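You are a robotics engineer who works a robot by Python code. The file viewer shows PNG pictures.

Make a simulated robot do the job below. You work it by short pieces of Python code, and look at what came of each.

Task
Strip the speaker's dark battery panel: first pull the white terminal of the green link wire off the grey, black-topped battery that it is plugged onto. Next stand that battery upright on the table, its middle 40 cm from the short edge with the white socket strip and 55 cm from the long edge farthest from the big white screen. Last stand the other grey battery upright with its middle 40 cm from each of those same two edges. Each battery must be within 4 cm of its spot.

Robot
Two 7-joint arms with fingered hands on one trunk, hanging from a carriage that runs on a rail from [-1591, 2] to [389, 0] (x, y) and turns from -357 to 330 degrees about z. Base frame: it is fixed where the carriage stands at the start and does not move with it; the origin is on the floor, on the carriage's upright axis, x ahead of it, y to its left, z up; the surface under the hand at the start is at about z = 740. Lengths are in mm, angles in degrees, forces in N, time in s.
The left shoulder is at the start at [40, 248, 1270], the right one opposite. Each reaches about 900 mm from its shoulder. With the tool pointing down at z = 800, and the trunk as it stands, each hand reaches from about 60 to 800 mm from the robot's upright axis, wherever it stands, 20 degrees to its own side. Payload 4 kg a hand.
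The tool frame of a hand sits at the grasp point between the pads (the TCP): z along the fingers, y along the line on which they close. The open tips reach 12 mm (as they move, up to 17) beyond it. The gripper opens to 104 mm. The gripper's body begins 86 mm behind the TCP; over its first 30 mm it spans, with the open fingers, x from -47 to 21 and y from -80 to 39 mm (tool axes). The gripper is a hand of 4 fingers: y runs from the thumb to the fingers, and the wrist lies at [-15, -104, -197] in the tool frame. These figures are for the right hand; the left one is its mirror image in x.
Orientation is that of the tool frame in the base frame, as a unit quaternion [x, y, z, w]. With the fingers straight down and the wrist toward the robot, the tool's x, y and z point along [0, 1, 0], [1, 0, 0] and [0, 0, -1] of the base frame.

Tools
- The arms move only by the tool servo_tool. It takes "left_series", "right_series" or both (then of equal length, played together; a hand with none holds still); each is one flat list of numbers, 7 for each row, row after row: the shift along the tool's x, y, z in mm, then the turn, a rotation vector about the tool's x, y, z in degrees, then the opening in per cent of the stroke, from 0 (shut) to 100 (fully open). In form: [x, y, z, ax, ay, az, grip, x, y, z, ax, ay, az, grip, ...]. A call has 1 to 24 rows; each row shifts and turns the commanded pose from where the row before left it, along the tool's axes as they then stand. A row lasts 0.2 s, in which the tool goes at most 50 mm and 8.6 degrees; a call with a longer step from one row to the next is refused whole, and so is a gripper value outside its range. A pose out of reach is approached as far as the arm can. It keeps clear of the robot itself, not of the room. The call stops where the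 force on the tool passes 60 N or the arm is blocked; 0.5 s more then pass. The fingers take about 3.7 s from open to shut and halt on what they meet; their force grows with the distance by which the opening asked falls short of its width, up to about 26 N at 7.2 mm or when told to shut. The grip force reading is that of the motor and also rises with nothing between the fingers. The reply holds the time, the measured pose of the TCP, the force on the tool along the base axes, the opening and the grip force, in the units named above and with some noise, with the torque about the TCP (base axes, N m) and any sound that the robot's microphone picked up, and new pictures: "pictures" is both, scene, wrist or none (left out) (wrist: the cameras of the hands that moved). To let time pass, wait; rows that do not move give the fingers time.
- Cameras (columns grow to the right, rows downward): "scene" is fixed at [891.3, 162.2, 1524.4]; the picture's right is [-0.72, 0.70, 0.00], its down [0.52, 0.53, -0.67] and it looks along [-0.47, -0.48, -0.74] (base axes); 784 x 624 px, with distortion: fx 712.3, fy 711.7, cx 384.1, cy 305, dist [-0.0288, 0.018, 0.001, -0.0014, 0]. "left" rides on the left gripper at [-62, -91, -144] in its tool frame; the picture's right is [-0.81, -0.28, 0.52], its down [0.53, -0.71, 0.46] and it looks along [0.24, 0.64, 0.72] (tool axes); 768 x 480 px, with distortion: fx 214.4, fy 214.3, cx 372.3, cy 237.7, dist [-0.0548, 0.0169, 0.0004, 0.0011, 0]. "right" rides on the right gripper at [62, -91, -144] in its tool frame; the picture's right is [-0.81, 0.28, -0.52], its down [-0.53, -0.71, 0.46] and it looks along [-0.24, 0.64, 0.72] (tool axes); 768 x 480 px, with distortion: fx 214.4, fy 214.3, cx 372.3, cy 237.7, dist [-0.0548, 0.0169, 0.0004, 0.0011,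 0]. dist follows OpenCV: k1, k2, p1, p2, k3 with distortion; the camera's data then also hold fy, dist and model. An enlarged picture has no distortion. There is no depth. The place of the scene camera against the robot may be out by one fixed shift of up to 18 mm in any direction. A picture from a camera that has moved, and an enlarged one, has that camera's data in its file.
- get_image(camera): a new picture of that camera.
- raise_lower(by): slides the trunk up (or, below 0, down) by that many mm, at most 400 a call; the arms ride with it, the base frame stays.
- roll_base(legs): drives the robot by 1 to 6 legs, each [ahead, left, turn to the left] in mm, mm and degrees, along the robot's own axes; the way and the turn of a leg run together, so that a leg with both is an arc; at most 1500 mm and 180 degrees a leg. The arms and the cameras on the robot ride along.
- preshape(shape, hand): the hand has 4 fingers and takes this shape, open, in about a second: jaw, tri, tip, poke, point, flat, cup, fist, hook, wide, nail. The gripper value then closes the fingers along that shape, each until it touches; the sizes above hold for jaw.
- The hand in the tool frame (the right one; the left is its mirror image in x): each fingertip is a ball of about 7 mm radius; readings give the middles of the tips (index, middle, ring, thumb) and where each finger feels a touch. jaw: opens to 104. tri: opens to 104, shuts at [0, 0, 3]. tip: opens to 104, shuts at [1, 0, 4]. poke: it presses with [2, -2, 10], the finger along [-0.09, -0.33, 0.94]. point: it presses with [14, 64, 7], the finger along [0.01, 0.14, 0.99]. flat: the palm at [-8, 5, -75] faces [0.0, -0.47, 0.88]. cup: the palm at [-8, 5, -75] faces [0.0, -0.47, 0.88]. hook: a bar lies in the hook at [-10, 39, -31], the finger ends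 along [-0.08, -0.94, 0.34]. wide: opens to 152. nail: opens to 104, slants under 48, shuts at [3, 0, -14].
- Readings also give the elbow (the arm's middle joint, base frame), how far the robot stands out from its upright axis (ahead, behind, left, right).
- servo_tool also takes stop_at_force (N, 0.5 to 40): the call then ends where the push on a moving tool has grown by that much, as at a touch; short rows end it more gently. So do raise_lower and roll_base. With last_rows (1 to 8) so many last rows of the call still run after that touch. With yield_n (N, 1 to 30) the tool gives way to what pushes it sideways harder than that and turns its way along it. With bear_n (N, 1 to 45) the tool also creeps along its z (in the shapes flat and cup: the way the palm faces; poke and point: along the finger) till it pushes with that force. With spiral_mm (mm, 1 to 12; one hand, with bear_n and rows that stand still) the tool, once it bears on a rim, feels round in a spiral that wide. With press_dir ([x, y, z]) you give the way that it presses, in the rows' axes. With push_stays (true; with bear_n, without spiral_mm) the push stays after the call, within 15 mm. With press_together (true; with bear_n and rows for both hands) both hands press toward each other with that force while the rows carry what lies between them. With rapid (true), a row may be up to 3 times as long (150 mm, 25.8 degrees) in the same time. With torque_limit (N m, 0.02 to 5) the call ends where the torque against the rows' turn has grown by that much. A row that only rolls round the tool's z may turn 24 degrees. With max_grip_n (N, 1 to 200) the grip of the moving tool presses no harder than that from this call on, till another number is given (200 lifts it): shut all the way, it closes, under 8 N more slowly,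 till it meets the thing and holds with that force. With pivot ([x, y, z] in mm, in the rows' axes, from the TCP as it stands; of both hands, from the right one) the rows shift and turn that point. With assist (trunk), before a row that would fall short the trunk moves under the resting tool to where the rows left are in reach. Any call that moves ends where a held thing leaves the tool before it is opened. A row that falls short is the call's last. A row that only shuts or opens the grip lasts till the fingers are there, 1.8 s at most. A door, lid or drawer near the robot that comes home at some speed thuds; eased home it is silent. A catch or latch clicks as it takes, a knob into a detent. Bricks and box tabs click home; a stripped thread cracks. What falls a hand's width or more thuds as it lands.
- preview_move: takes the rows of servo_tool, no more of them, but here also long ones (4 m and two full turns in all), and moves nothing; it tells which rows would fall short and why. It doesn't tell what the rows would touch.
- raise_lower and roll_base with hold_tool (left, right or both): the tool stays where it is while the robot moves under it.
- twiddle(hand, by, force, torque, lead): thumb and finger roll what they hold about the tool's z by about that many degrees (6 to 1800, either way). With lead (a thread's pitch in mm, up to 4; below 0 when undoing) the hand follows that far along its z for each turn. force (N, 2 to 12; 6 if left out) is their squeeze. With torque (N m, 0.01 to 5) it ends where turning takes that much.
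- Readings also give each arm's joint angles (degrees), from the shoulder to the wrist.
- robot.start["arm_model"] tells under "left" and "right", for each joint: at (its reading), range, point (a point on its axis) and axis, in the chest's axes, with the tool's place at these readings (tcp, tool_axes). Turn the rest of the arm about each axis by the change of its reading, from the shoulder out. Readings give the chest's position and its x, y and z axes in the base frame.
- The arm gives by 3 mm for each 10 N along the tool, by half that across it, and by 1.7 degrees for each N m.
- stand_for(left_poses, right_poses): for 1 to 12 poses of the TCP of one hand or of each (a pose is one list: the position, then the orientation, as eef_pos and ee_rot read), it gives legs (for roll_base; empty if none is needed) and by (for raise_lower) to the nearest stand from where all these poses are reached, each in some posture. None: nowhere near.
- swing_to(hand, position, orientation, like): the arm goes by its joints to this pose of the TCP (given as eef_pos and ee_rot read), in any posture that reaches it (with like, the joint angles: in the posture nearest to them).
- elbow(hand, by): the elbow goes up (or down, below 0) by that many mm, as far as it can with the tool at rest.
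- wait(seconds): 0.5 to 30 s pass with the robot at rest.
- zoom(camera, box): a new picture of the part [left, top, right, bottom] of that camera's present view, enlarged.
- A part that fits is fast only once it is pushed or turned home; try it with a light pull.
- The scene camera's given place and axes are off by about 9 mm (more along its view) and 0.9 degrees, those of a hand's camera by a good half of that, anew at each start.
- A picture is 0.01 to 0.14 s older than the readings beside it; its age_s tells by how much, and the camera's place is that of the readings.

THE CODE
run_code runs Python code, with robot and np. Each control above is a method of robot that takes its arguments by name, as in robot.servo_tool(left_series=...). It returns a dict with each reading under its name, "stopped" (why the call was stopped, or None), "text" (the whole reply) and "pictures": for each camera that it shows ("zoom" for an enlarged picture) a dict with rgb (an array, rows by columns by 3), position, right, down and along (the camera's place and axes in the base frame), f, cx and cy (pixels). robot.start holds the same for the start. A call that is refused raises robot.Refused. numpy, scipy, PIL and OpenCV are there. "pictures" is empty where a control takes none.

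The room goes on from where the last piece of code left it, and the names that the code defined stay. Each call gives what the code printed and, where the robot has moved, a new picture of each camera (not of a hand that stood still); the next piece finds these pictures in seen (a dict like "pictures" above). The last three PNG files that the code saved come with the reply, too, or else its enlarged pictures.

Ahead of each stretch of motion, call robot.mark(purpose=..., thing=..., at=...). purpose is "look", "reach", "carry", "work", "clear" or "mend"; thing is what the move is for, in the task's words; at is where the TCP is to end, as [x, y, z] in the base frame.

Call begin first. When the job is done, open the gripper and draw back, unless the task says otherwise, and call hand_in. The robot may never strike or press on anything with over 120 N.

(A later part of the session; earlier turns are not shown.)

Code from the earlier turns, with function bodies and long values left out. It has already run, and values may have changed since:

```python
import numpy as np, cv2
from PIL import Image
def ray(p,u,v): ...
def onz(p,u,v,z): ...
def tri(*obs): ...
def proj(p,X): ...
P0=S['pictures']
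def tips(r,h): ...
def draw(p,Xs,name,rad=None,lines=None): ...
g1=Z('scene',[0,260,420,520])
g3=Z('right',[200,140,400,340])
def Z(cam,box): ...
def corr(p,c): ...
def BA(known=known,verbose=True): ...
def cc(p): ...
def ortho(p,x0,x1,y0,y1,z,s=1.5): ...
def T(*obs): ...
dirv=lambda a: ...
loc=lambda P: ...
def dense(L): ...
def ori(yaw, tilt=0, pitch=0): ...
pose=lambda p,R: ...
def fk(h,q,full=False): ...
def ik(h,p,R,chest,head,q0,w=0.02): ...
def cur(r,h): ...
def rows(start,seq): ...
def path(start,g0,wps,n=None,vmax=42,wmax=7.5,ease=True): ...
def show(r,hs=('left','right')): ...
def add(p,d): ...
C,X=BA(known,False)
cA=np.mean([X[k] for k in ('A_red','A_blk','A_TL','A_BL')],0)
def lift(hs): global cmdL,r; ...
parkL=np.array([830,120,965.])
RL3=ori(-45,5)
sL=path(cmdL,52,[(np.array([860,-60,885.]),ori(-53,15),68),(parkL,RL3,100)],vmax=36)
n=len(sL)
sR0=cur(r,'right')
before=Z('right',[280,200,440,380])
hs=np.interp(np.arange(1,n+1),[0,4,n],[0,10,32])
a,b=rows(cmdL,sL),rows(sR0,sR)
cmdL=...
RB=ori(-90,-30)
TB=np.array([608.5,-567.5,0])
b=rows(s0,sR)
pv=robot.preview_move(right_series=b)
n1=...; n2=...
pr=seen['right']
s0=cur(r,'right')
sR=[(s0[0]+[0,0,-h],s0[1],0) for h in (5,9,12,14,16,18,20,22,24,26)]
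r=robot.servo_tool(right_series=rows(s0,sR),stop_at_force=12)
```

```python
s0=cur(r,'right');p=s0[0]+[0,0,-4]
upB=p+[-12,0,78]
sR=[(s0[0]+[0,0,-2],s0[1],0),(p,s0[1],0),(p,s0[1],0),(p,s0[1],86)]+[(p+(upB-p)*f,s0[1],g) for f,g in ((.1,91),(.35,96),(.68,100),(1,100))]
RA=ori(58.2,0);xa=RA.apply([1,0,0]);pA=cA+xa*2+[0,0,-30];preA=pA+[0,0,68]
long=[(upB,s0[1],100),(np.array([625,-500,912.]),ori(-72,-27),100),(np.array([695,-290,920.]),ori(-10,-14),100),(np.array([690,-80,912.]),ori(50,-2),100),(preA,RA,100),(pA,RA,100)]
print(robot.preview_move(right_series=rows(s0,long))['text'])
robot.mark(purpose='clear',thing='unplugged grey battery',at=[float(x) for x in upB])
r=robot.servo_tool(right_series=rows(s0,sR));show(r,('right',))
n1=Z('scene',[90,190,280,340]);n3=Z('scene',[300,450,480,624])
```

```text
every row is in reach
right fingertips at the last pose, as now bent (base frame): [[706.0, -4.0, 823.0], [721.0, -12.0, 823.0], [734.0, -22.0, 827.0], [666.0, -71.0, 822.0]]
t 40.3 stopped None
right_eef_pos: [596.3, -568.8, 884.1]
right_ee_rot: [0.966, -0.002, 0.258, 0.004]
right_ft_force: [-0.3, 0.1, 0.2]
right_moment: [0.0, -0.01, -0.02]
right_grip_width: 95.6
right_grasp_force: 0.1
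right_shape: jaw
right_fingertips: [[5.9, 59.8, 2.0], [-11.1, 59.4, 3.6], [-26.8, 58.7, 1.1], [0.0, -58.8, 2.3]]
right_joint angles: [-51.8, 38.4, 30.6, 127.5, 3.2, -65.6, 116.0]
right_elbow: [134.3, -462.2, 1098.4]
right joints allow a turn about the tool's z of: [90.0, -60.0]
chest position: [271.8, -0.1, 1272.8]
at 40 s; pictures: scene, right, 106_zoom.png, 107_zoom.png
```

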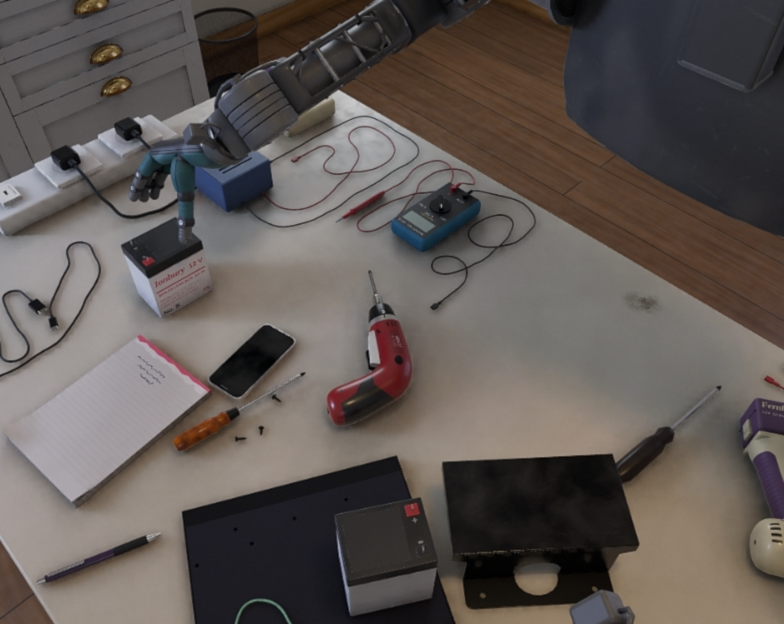

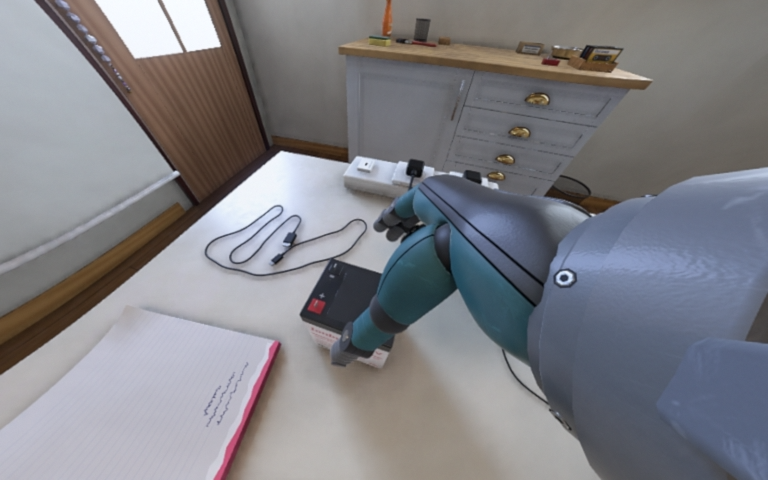

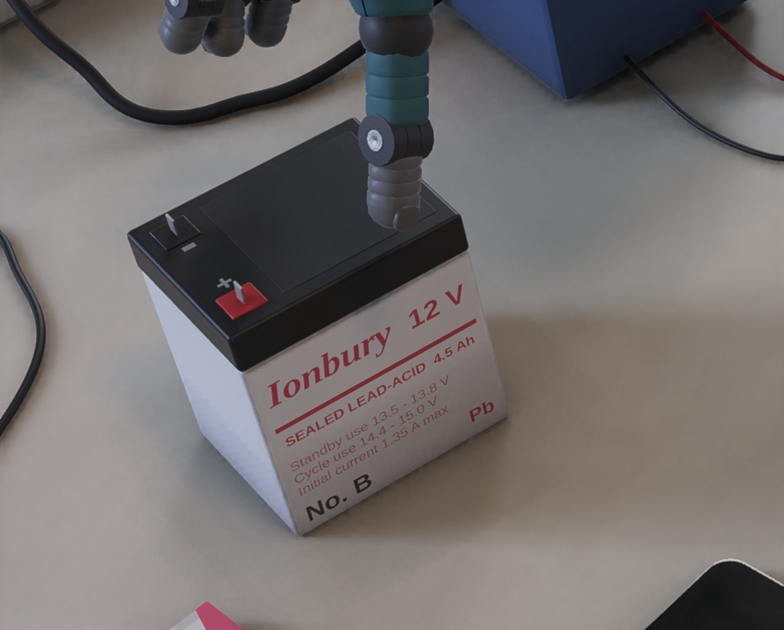

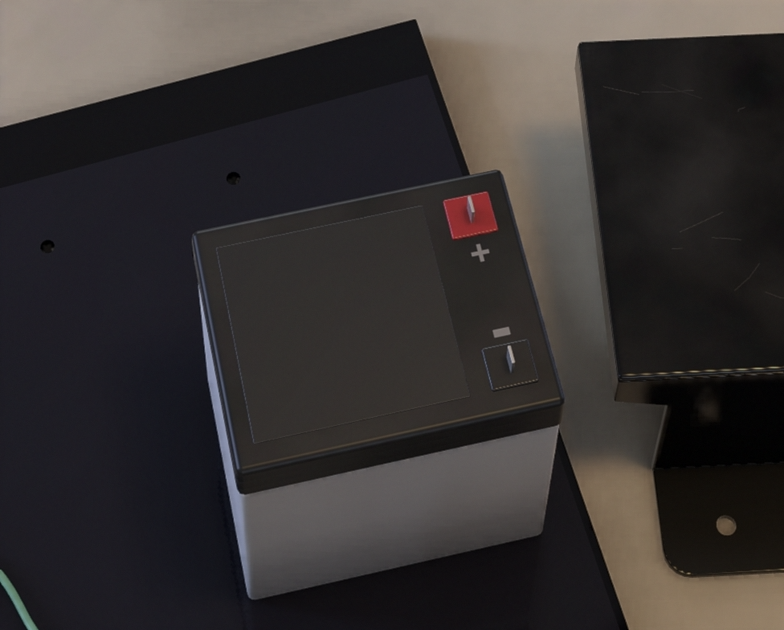

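```python
cs=np.array([onz(cc(n1),*uv,840.7) for uv in [(128,234),(354,118),(461,216),(233,343)]]);print(cs,cs.mean(0))
pA=cA+xa*2-RA.apply([0,1.3,0])+[0,0,-30];preA=pA+[0,0,62]
s0=cur(r,'right')
sR=path(s0,100,[(np.array([625,-505,908.]),ori(-72,-27),100),(np.array([693,-295,918.]),ori(-10,-14),100),(np.array([690,-75,908.]),ori(52,-1),100),(preA,RA,100)],vmax=40,wmax=7.8)
b=rows(s0,sR);print(len(sR));pv=robot.preview_move(right_series=b);print(pv['text'].split('\n')[0])
if 'every row' in pv['text']:
    robot.mark(purpose='reach',thing='other grey battery',at=[float(x) for x in pA])
    r=robot.servo_tool(right_series=b);show(r,('right',));print(preA)
    n2=Z('right',[250,200,450,400]);draw(cc(n2),[X[k] for k in ('A_red','A_blk','A_TL','A_BL')],'a.png')
```

```text
[[ 650.1 -605.5  840.7]
 [ 561.8 -602.3  840.7]
 [ 564.2 -533.9  840.7]
 [ 652.8 -535.7  840.7]] [ 607.2 -569.4  840.7]
22
every row is in reach
t 47.2 stopped None
right_eef_pos: [682.1, -41.3, 885.3]
right_ee_rot: [0.271, 0.963, 0.001, 0.0]
right_ft_force: [0.3, 0.2, -1.3]
right_moment: [0.03, -0.03, -0.01]
right_grip_width: 95.6
right_grasp_force: 0.0
right_shape: jaw
right_fingertips: [[5.9, 59.8, 2.0], [-11.1, 59.4, 3.6], [-26.8, 58.7, 1.1], [0.0, -58.8, 2.3]]
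right_joint angles: [26.7, 38.7, -53.4, 119.6, 43.7, -63.8, 2.1]
right_elbow: [448.3, -428.7, 1039.4]
right joints allow a turn about the tool's z of: [110.0, -190.0]
chest position: [271.9, -0.1, 1272.5]
[685.5 -42.1 883.8]
at 47 s; pictures: scene, right, a.png
```

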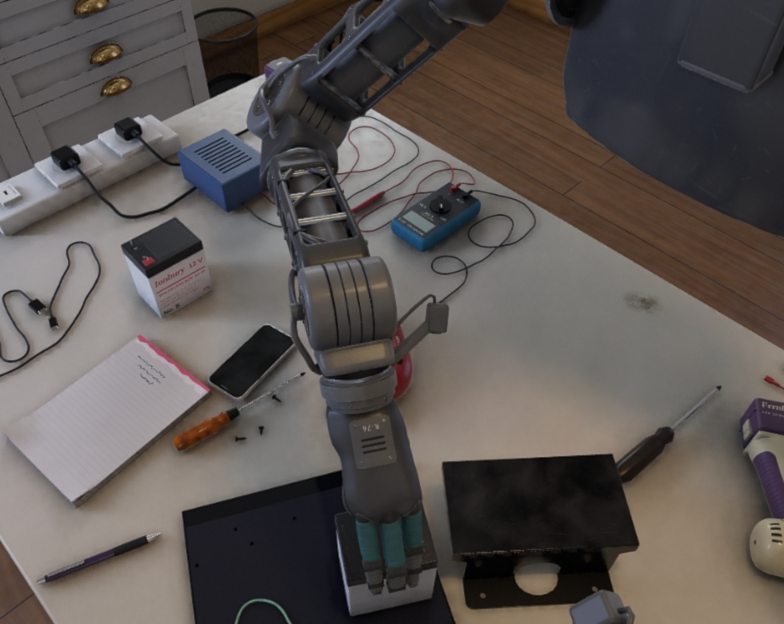

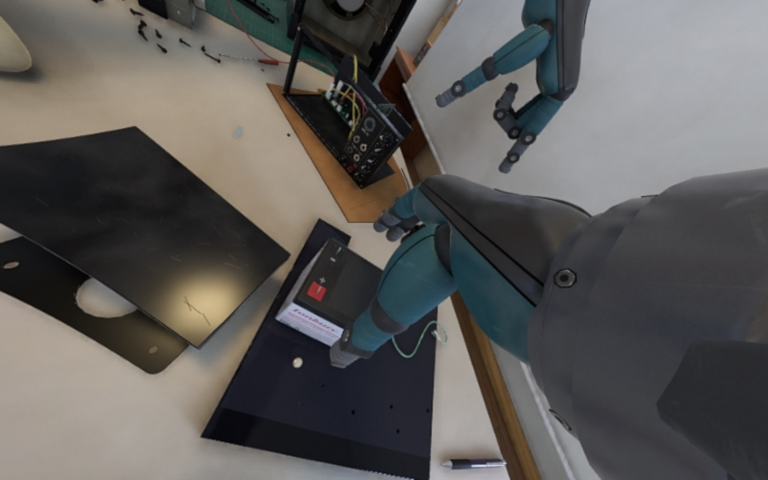

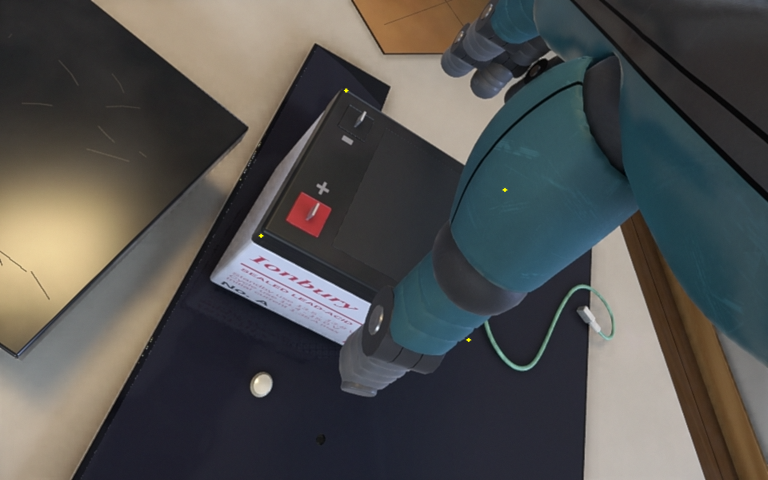

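```python
s0=cur(r,'right')
sR=path(s0,100,[(pA+[0,0,30],RA,94),(pA,RA,84)],n=5)+[(pA,RA,0),(pA,RA,0)]
robot.mark(purpose='reach',thing='other grey battery',at=[float(x) for x in pA])
r=robot.servo_tool(right_series=rows(s0,sR));show(r,('right',));print(pA)
TA=np.array([462,-565,0.]);R_end=ori(0,0)
s0=cur(r,'right')
print(robot.preview_move(right_series=rows(s0,[(pA+[0,0,35],RA,0),([665,-130,885],ori(50),0),([520,-370,895],ori(22),0),([466,-540,865],ori(2),0),(TA+[0,0,826],R_end,0),(TA+[0,0,808],R_end,0),(TA+[0,0,930],R_end,0)]))['text'])
print('drill',T((g1,744,258),(g3,72,195)))
```

```text
t 50.3 stopped None
right_eef_pos: [686.3, -41.6, 822.1]
right_ee_rot: [0.275, 0.961, 0.0, -0.001]
right_ft_force: [0.1, 1.3, -0.6]
right_mean force: [0.67, 0.76, -0.08]
right_moment: [-0.01, 0.03, 0.08]
right_grip_width: 57.5
right_grasp_force: 26.1
right_shape: jaw
right_fingertips: [[5.3, 39.3, 4.5], [-10.8, 40.9, 3.9], [-27.5, 41.0, -0.2], [0.0, -37.7, 2.7]]
right_touch: [[6.2, 35.9, 3.7], [-10.3, 36.2, 3.9], [-27.4, 35.8, -0.5], [0.3, -32.0, 3.0]]
right_joint angles: [23.1, 37.2, -55.9, 111.9, 40.4, -55.9, -1.2]
right_elbow: [433.5, -423.8, 1022.1]
right joints allow a turn about the tool's z of: [120.0, -190.0]
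chest position: [271.9, -0.0, 1272.5]
[685.5 -42.1 821.8]
every row is in reach
right fingertips at the last pose, as now bent (base frame): [[501.0, -559.0, 926.0], [502.0, -576.0, 926.0], [502.0, -592.0, 930.0], [424.0, -565.0, 927.0]]
drill (array([ 484.6, -221.5,  784.9]), [0.4, 0.4])
at 50 s; pictures: scene, right
```

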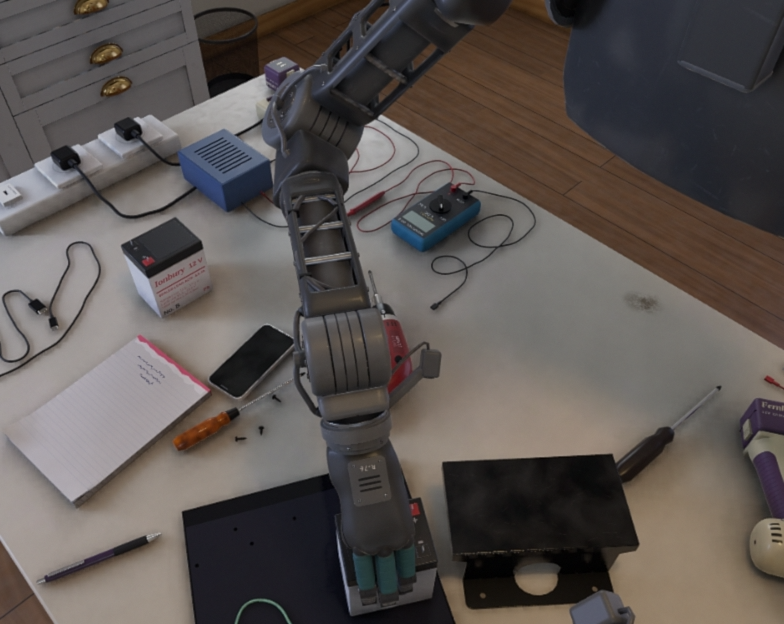

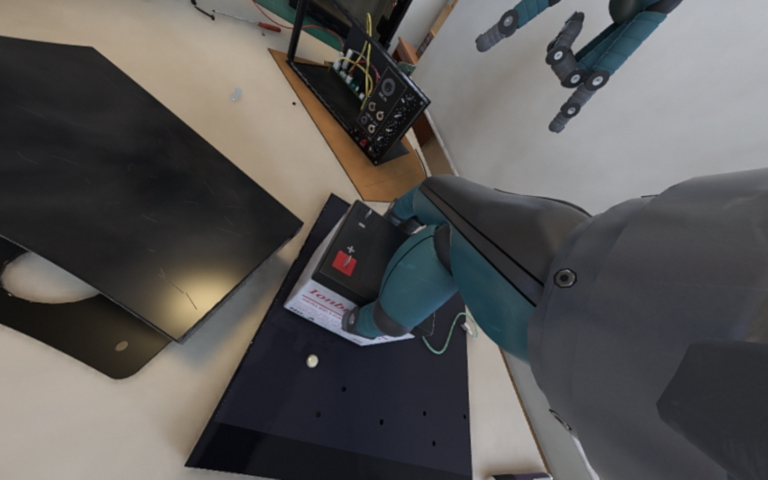

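```python
robot.mark(purpose='carry',thing='other grey battery',at=[462,-565,811])
s0=cur(r,'right');before=Z('right',[270,180,440,380])
r=robot.servo_tool(right_series=rows(s0,[(s0[0]+[0,0,h],s0[1],0) for h in (3,8,16,26,34)]))
print(r['stopped'],r['right_eef_pos'],r['right_ft_force'],r['right_moment'],r.get('right_touch'))
after=Z('right',[270,180,440,380])
def redc(p):
    im=p['rgb'].astype(int);m=((im[...,0]>140)&(im[...,1]<80)&(im[...,2]<90)).astype(np.uint8)
    k,l,st,ce=cv2.connectedComponentsWithStats(m);return ce[1+np.argmax(st[1:,4])]
d=np.linalg.norm(redc(after)-redc(before));print('red pad shift px',d)
if r['stopped'] is None and r['right_ft_force'][2]<-12 and d<22:
    s0=cur(r,'right')
    sR=path(s0,0,[(np.array([672,-100,884.]),ori(53),0),(np.array([590,-245,898.]),ori(37),0),(np.array([505,-375,892.]),ori(19),0),(np.array([464,-525,862.]),ori(2),0),(TA+[0,0,826],R_end,0)],vmax=29)
    b=rows(s0,sR);pv=robot.preview_move(right_series=b);print(len(sR),pv['text'].split('\n')[0])
    if 'every row' in pv['text']:
        r=robot.servo_tool(right_series=b);show(r,('right',))
        n1=Z('scene',[150,130,350,300]);n2=Z('right',[250,180,470,420])
```

```text
None [684.2, -43.6, 856.0] [0.7, 0.1, -14.4] [0.0, 0.04, -0.02] [[5.8, 36.0, 4.2], [-11.2, 36.2, 3.6], [-26.8, 35.7, 0.9], [-0.4, -32.9, 3.1]]
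red pad shift px 9.446511789442605
23 right hand would fall short: row 11, 12 (row 11: joint 4 at its end (1 is at the shoulder); short by 18.0 mm and 2.0 degrees; another posture of the arm reaches the last pose; with assist the robot looks for a place from which the rows are in reach)
at 53 s; pictures: scene, right, 116_zoom.png, 118_zoom.png
```

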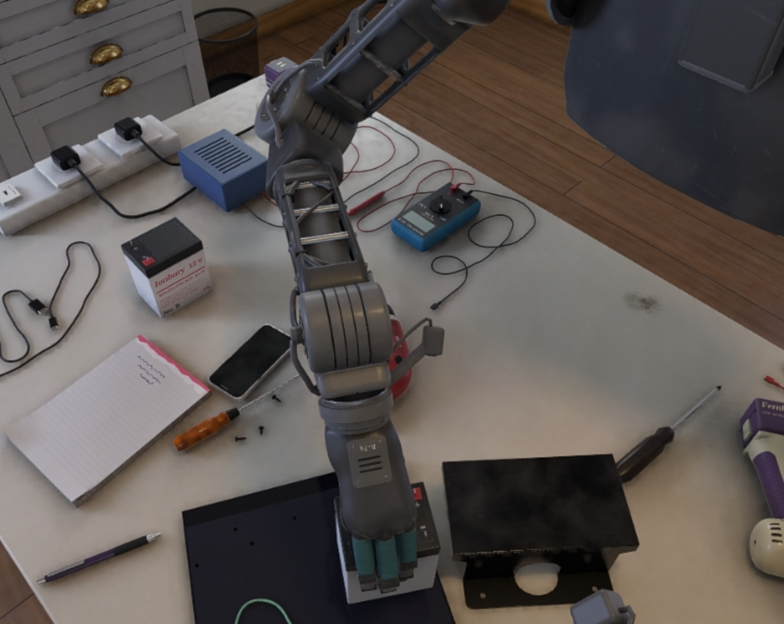

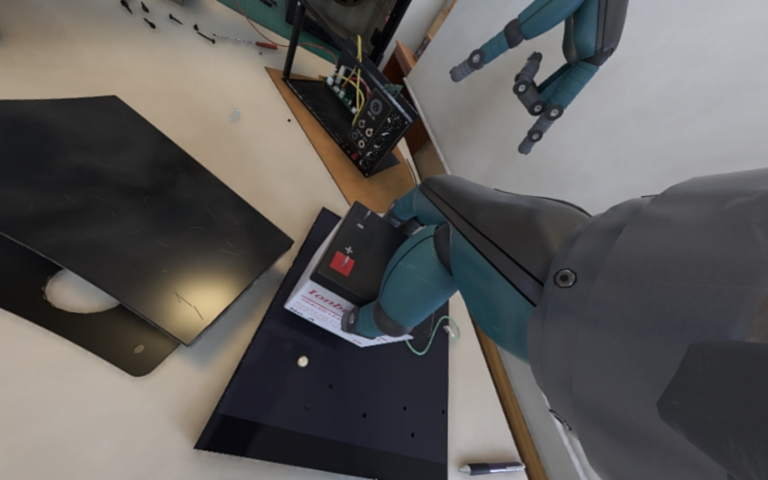

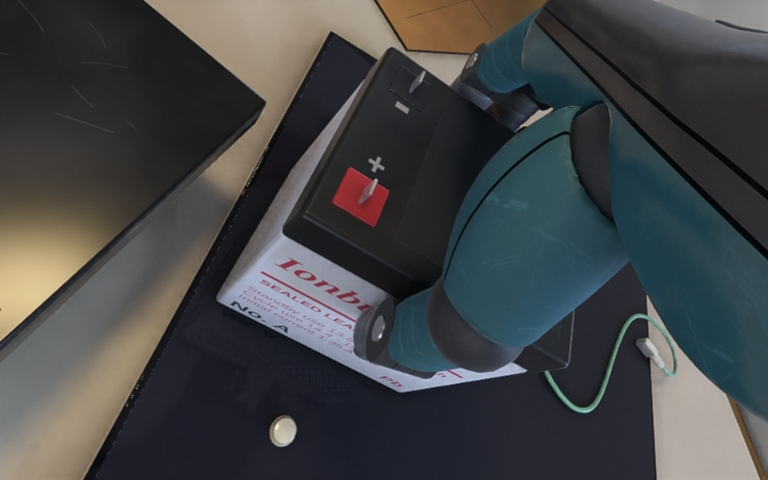

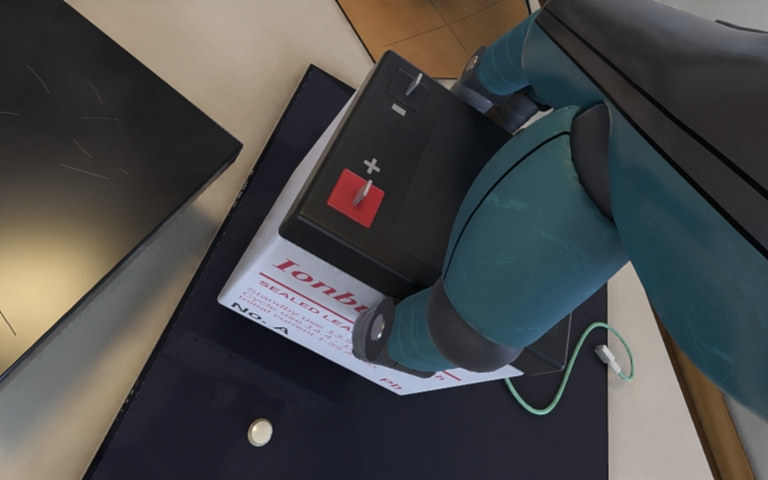

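```python
s0=cur(r,'right')
sR=path(s0,0,[(np.array([678,-115,874.]),ori(53),0),(np.array([640,-262,880.]),ori(37),0),(np.array([545,-395,864.]),ori(17),0),(np.array([476,-485,850.]),ori(4),0),(TA+[0,0,826],R_end,0)],vmax=30)
b=rows(s0,sR);pv=robot.preview_move(right_series=b);print(len(sR),pv['text'].split('\n')[0])
def gapB(p,R):
    q=p+R.apply([[x,y,0] for x in np.linspace(-47,43,7) for y in (-35,37)]+[[x,60,0] for x in (-40,0,20)])
    return np.hypot(np.maximum(0,np.abs(q[:,0]-607.2)-46),np.maximum(0,np.abs(q[:,1]+569.4)-36)).min()
g=min(gapB(p,R) for p,R,_ in sR);print('gap to first battery',g)
if 'every row' in pv['text'] and g>20:
    r=robot.servo_tool(right_series=b);show(r,('right',))
    n1=Z('scene',[150,130,350,300]);n2=Z('right',[250,180,470,420])
```

```text
22 every row is in reach
gap to first battery 25.945559764814334
t 57.4 stopped None
right_eef_pos: [466.0, -560.2, 825.3]
right_ee_rot: [0.705, 0.709, 0.003, -0.002]
right_ft_force: [-0.6, -0.6, -15.3]
right_moment: [0.03, 0.01, 0.02]
right_grip_width: 56.5
right_grasp_force: 26.0
right_shape: jaw
right_fingertips: [[5.3, 39.3, 4.5], [-10.8, 41.0, 3.3], [-26.8, 40.8, -0.8], [0.6, -38.2, 3.1]]
right_touch: [[6.4, 36.0, 3.7], [-11.4, 35.6, 3.7], [-27.5, 35.3, -0.2], [0.1, -32.9, 2.7]]
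right_joint angles: [71.8, 124.4, -127.2, 115.1, -42.0, 3.8, 112.1]
right_elbow: [151.2, -530.9, 1303.2]
right joints allow a turn about the tool's z of: [140.0, -280.0]
chest position: [272.1, 0.5, 1268.8]
at 57 s; pictures: scene, right, 123_zoom.png, 124_zoom.png
```

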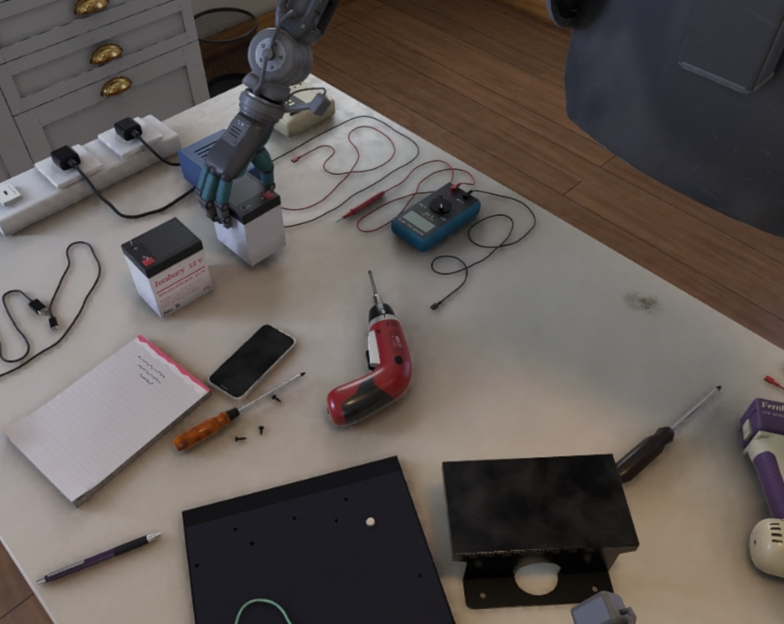

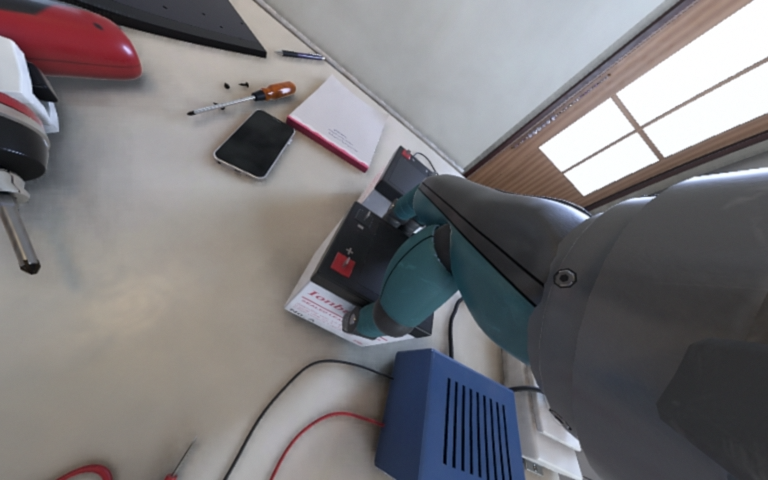

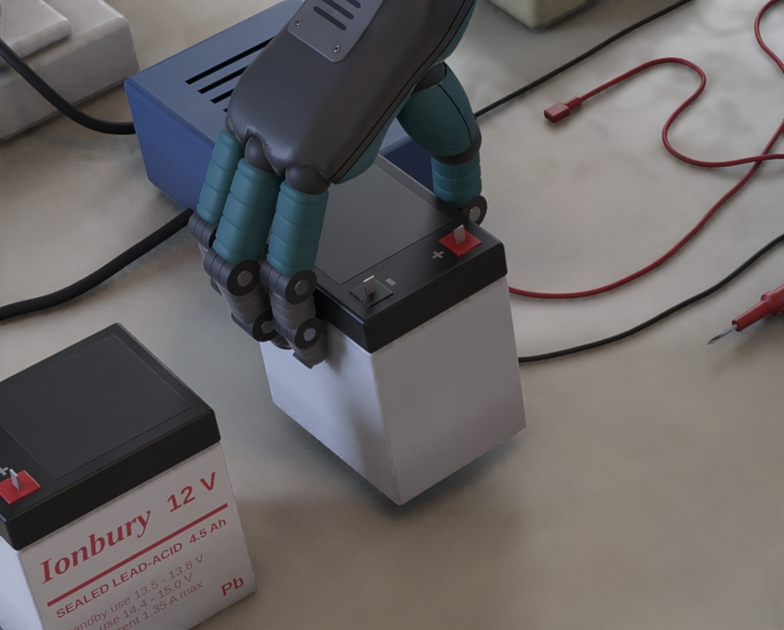

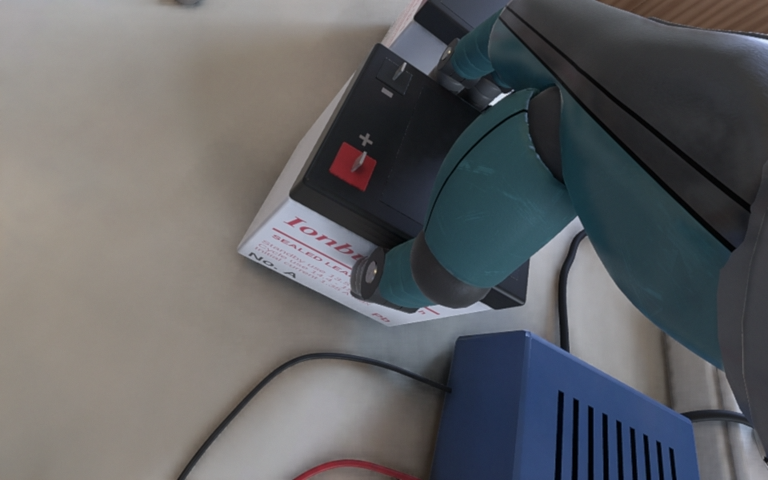

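```python
bl=T((n1,526,428),(n2,237,250));print('bottom corner',bl,'top',T((n1,505,245),(n2,300,184)),T((n1,367,319),(n2,379,43)))
print('far bottom',onz(cc(n2),388,327,bl[0][2]))
lead=[onz(cc(n2),*uv,z_) for uv,z_ in [((250,392),743),((310,356),743),((350,358),745),((400,371),748),((448,390),752)]];print(lead)
s0=cur(r,'right');d=np.array([-5,-4,0.])
if bl[0][0]+d[0]-max(l[0] for l in lead[:3])<6: d[0]=0
print(d)
sR=[(s0[0]+d*f+[0,0,-h],s0[1],0) for f,h in ((.5,4),(1,8),(1,11),(1,13),(1,15),(1,17),(1,19),(1,20))]
r=robot.servo_tool(right_series=rows(s0,sR),stop_at_force=20);show(r,('right',))
```

```text
bottom corner (array([ 433.5, -519.1,  754.9]), [0.4, 0.4]) top (array([ 431.6, -518.3,  853.9]), [1.1, 1.1]) (array([ 499.5, -518.8,  856. ]), [0.9, 0.9])
far bottom [ 432.3 -606.4  754.9]
[array([ 386.1, -556.1,  743. ]), array([ 407.8, -576.1,  743. ]), array([ 413.8, -595.7,  745. ]), array([ 417.5, -623.7,  748. ]), array([ 418.2, -652.6,  752. ])]
[-5. -4.  0.]
t 59.3 stopped None
right_eef_pos: [460.2, -565.6, 810.0]
right_ee_rot: [0.705, 0.709, 0.003, -0.001]
right_ft_force: [-2.1, 2.5, 0.3]
right_moment: [0.0, 0.01, 0.01]
right_grip_width: 56.5
right_grasp_force: 26.4
right_shape: jaw
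right_fingertips: [[6.6, 38.5, 4.2], [-10.8, 41.0, 3.3], [-27.0, 40.0, 0.1], [0.6, -38.2, 3.1]]
right_touch: [[5.6, 34.8, 3.9], [-10.0, 35.4, 4.2], [-26.9, 35.2, -0.1], [0.7, -33.5, 3.4]]
right_joint angles: [77.1, 124.6, -132.0, 112.5, -42.1, 4.7, 109.7]
right_elbow: [144.3, -530.8, 1288.1]
right joints allow a turn about the tool's z of: [140.0, -270.0]
chest position: [271.3, 0.7, 1268.7]
at 59 s; pictures: scene, right
```

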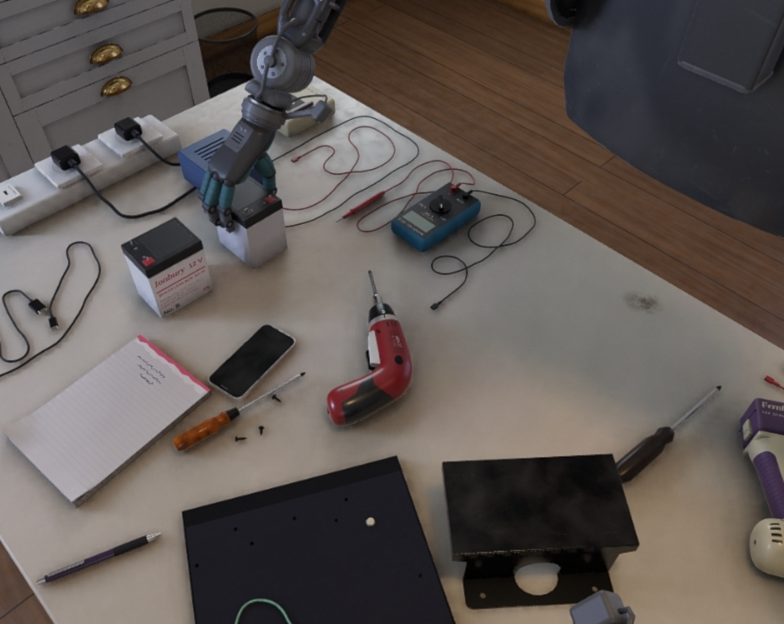

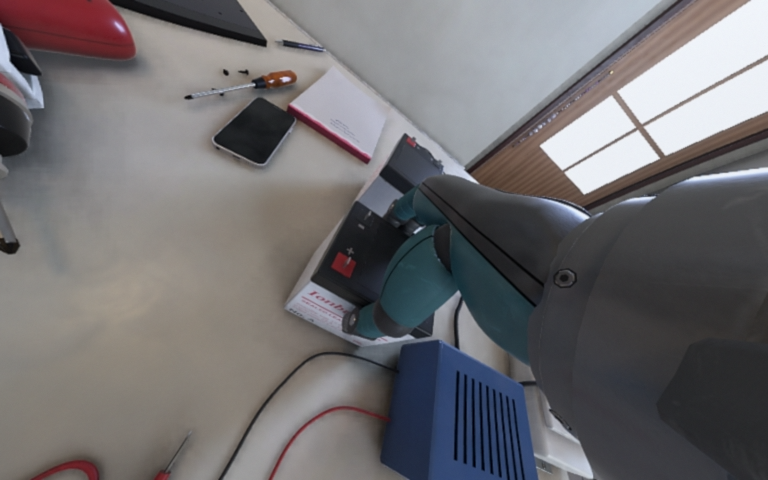

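```python
s0=cur(r,'right');p=s0[0];end=p+[0,-25,140]
sR=[(p,s0[1],86)]+[(p+[0,y,h],s0[1],g) for y,h,g in ((0,6,90),(0,22,95),(0,48,100),(-5,82,100),(-15,116,100),(-25,140,100))]
b=rows(s0,sR);pv=robot.preview_move(right_series=b);print(pv['text'].split('\n')[0])
if 'every row' in pv['text']:
    robot.mark(purpose='clear',thing='other grey battery',at=[float(x) for x in end])
    r=robot.servo_tool(right_series=b);show(r)
    e1=Z('scene',[100,150,330,330]);e2=Z('left',[400,150,700,360]);e3=Z('right',[250,180,470,420])
```

```text
every row is in reach
t 63.0 stopped None
left_eef_pos: [832.2, 120.5, 964.2]
left_ee_rot: [0.923, 0.382, -0.041, 0.018]
left_ft_force: [-0.6, 0.8, -0.1]
left_moment: [0.0, 0.02, 0.0]
left_grip_width: 103.9
left_grasp_force: 0.0
left_shape: tip
left_fingertips: [[-1.4, 57.9, 2.3], [8.4, -4.0, -46.8], [24.7, -7.1, -55.0], [0.2, -58.9, 1.7]]
left_joint angles: [70.9, 48.3, -82.7, 99.6, 77.1, -47.7, 7.5]
left_elbow: [536.2, 469.3, 1193.7]
right_eef_pos: [461.1, -591.9, 945.0]
right_ee_rot: [0.705, 0.709, 0.003, -0.001]
right_ft_force: [-0.3, 0.2, 0.0]
right_moment: [0.01, 0.01, -0.01]
right_grip_width: 102.0
right_grasp_force: 0.1
right_shape: jaw
right_fingertips: [[6.4, 59.1, 2.5], [-11.2, 59.1, 4.0], [-27.3, 59.8, 0.7], [0.8, -59.9, 1.7]]
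right_joint angles: [57.2, 137.6, -104.0, 121.8, -38.5, 16.7, 116.9]
right_elbow: [121.7, -486.7, 1383.6]
right joints allow a turn about the tool's z of: [220.0, -360.0]
chest position: [272.4, -0.5, 1269.8]
at 63 s; pictures: scene, right, 130_zoom.png, 131_zoom.png, 132_zoom.png
```

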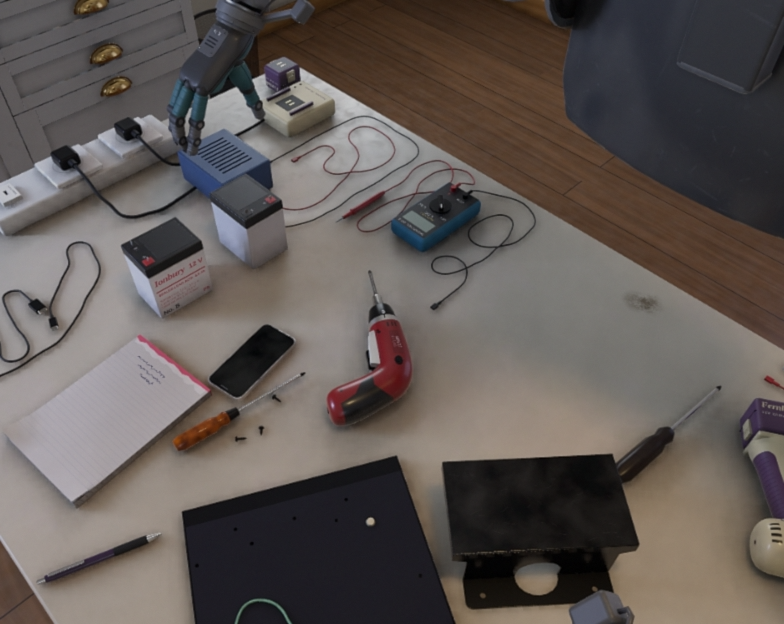

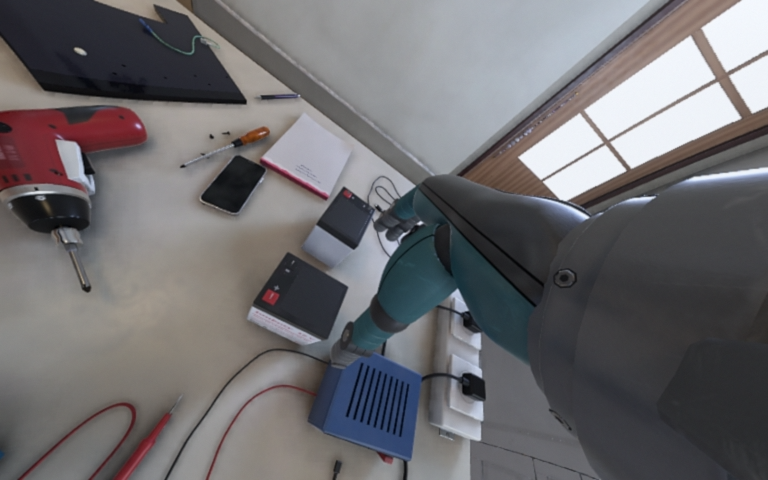

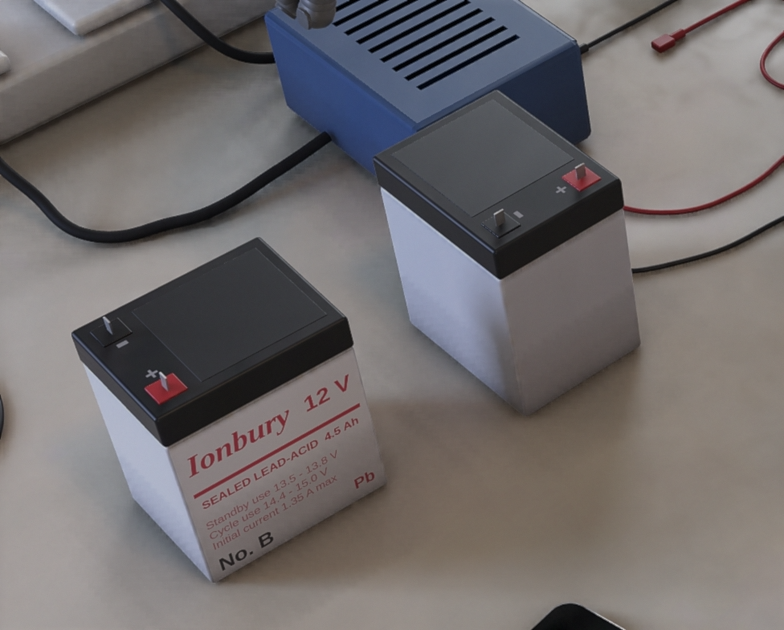

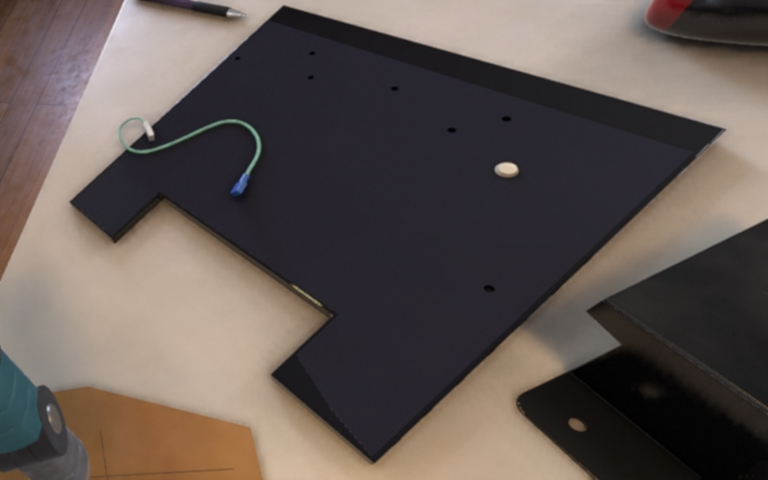

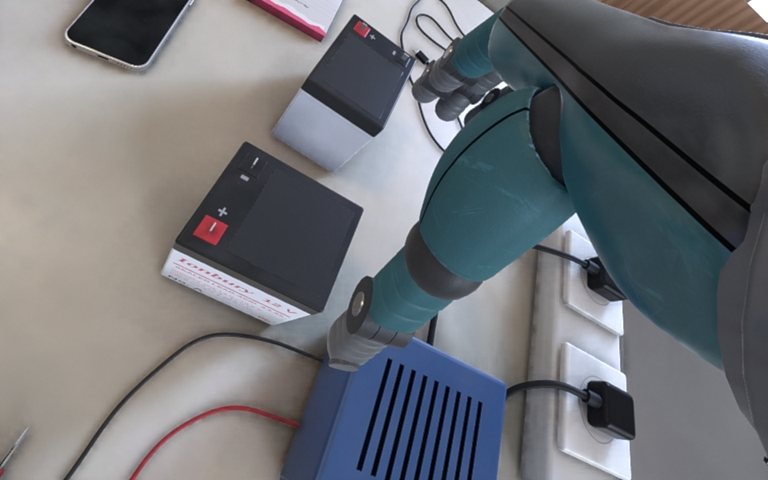

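```python
for n_,uvs in (('unplugged',[(72,333),(257,237),(346,318),(157,421)]),('other',[(374,157),(497,90),(620,181),(496,253)])):
    c=np.mean([onz(cc(e1),*uv,840.7) for uv in uvs],0);print(n_,c,'from short edge',round(c[1]+968),'from long edge',round(c[0]-57.5))
print('cross-check',T((e1,496,253),(e3,245,142)),T((e1,157,421),(e3,354,14)))
now=robot.get_image(camera='scene')['pictures']['scene']['rgb']
Image.fromarray(np.clip(np.abs(now.astype(int)-P0['scene']['rgb'].astype(int))*3,0,255).astype(np.uint8)).save('a.png')
```

```text
unplugged [ 607.4 -570.2  840.7] from short edge 398 from long edge 550
other [ 461.6 -567.8  840.7] from short edge 400 from long edge 404
cross-check (array([ 494.9, -522.9,  840.3]), [1.0, 1.0]) (array([ 652.2, -536.1,  840.5]), [1.2, 1.2])
at 63 s; pictures: a.png
```

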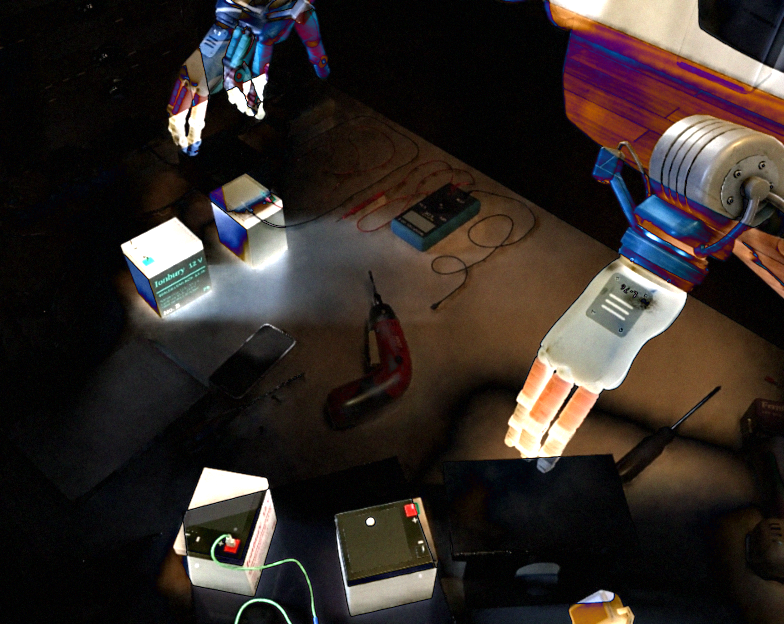

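Request:
hand_in()

```text
Handed in.
```

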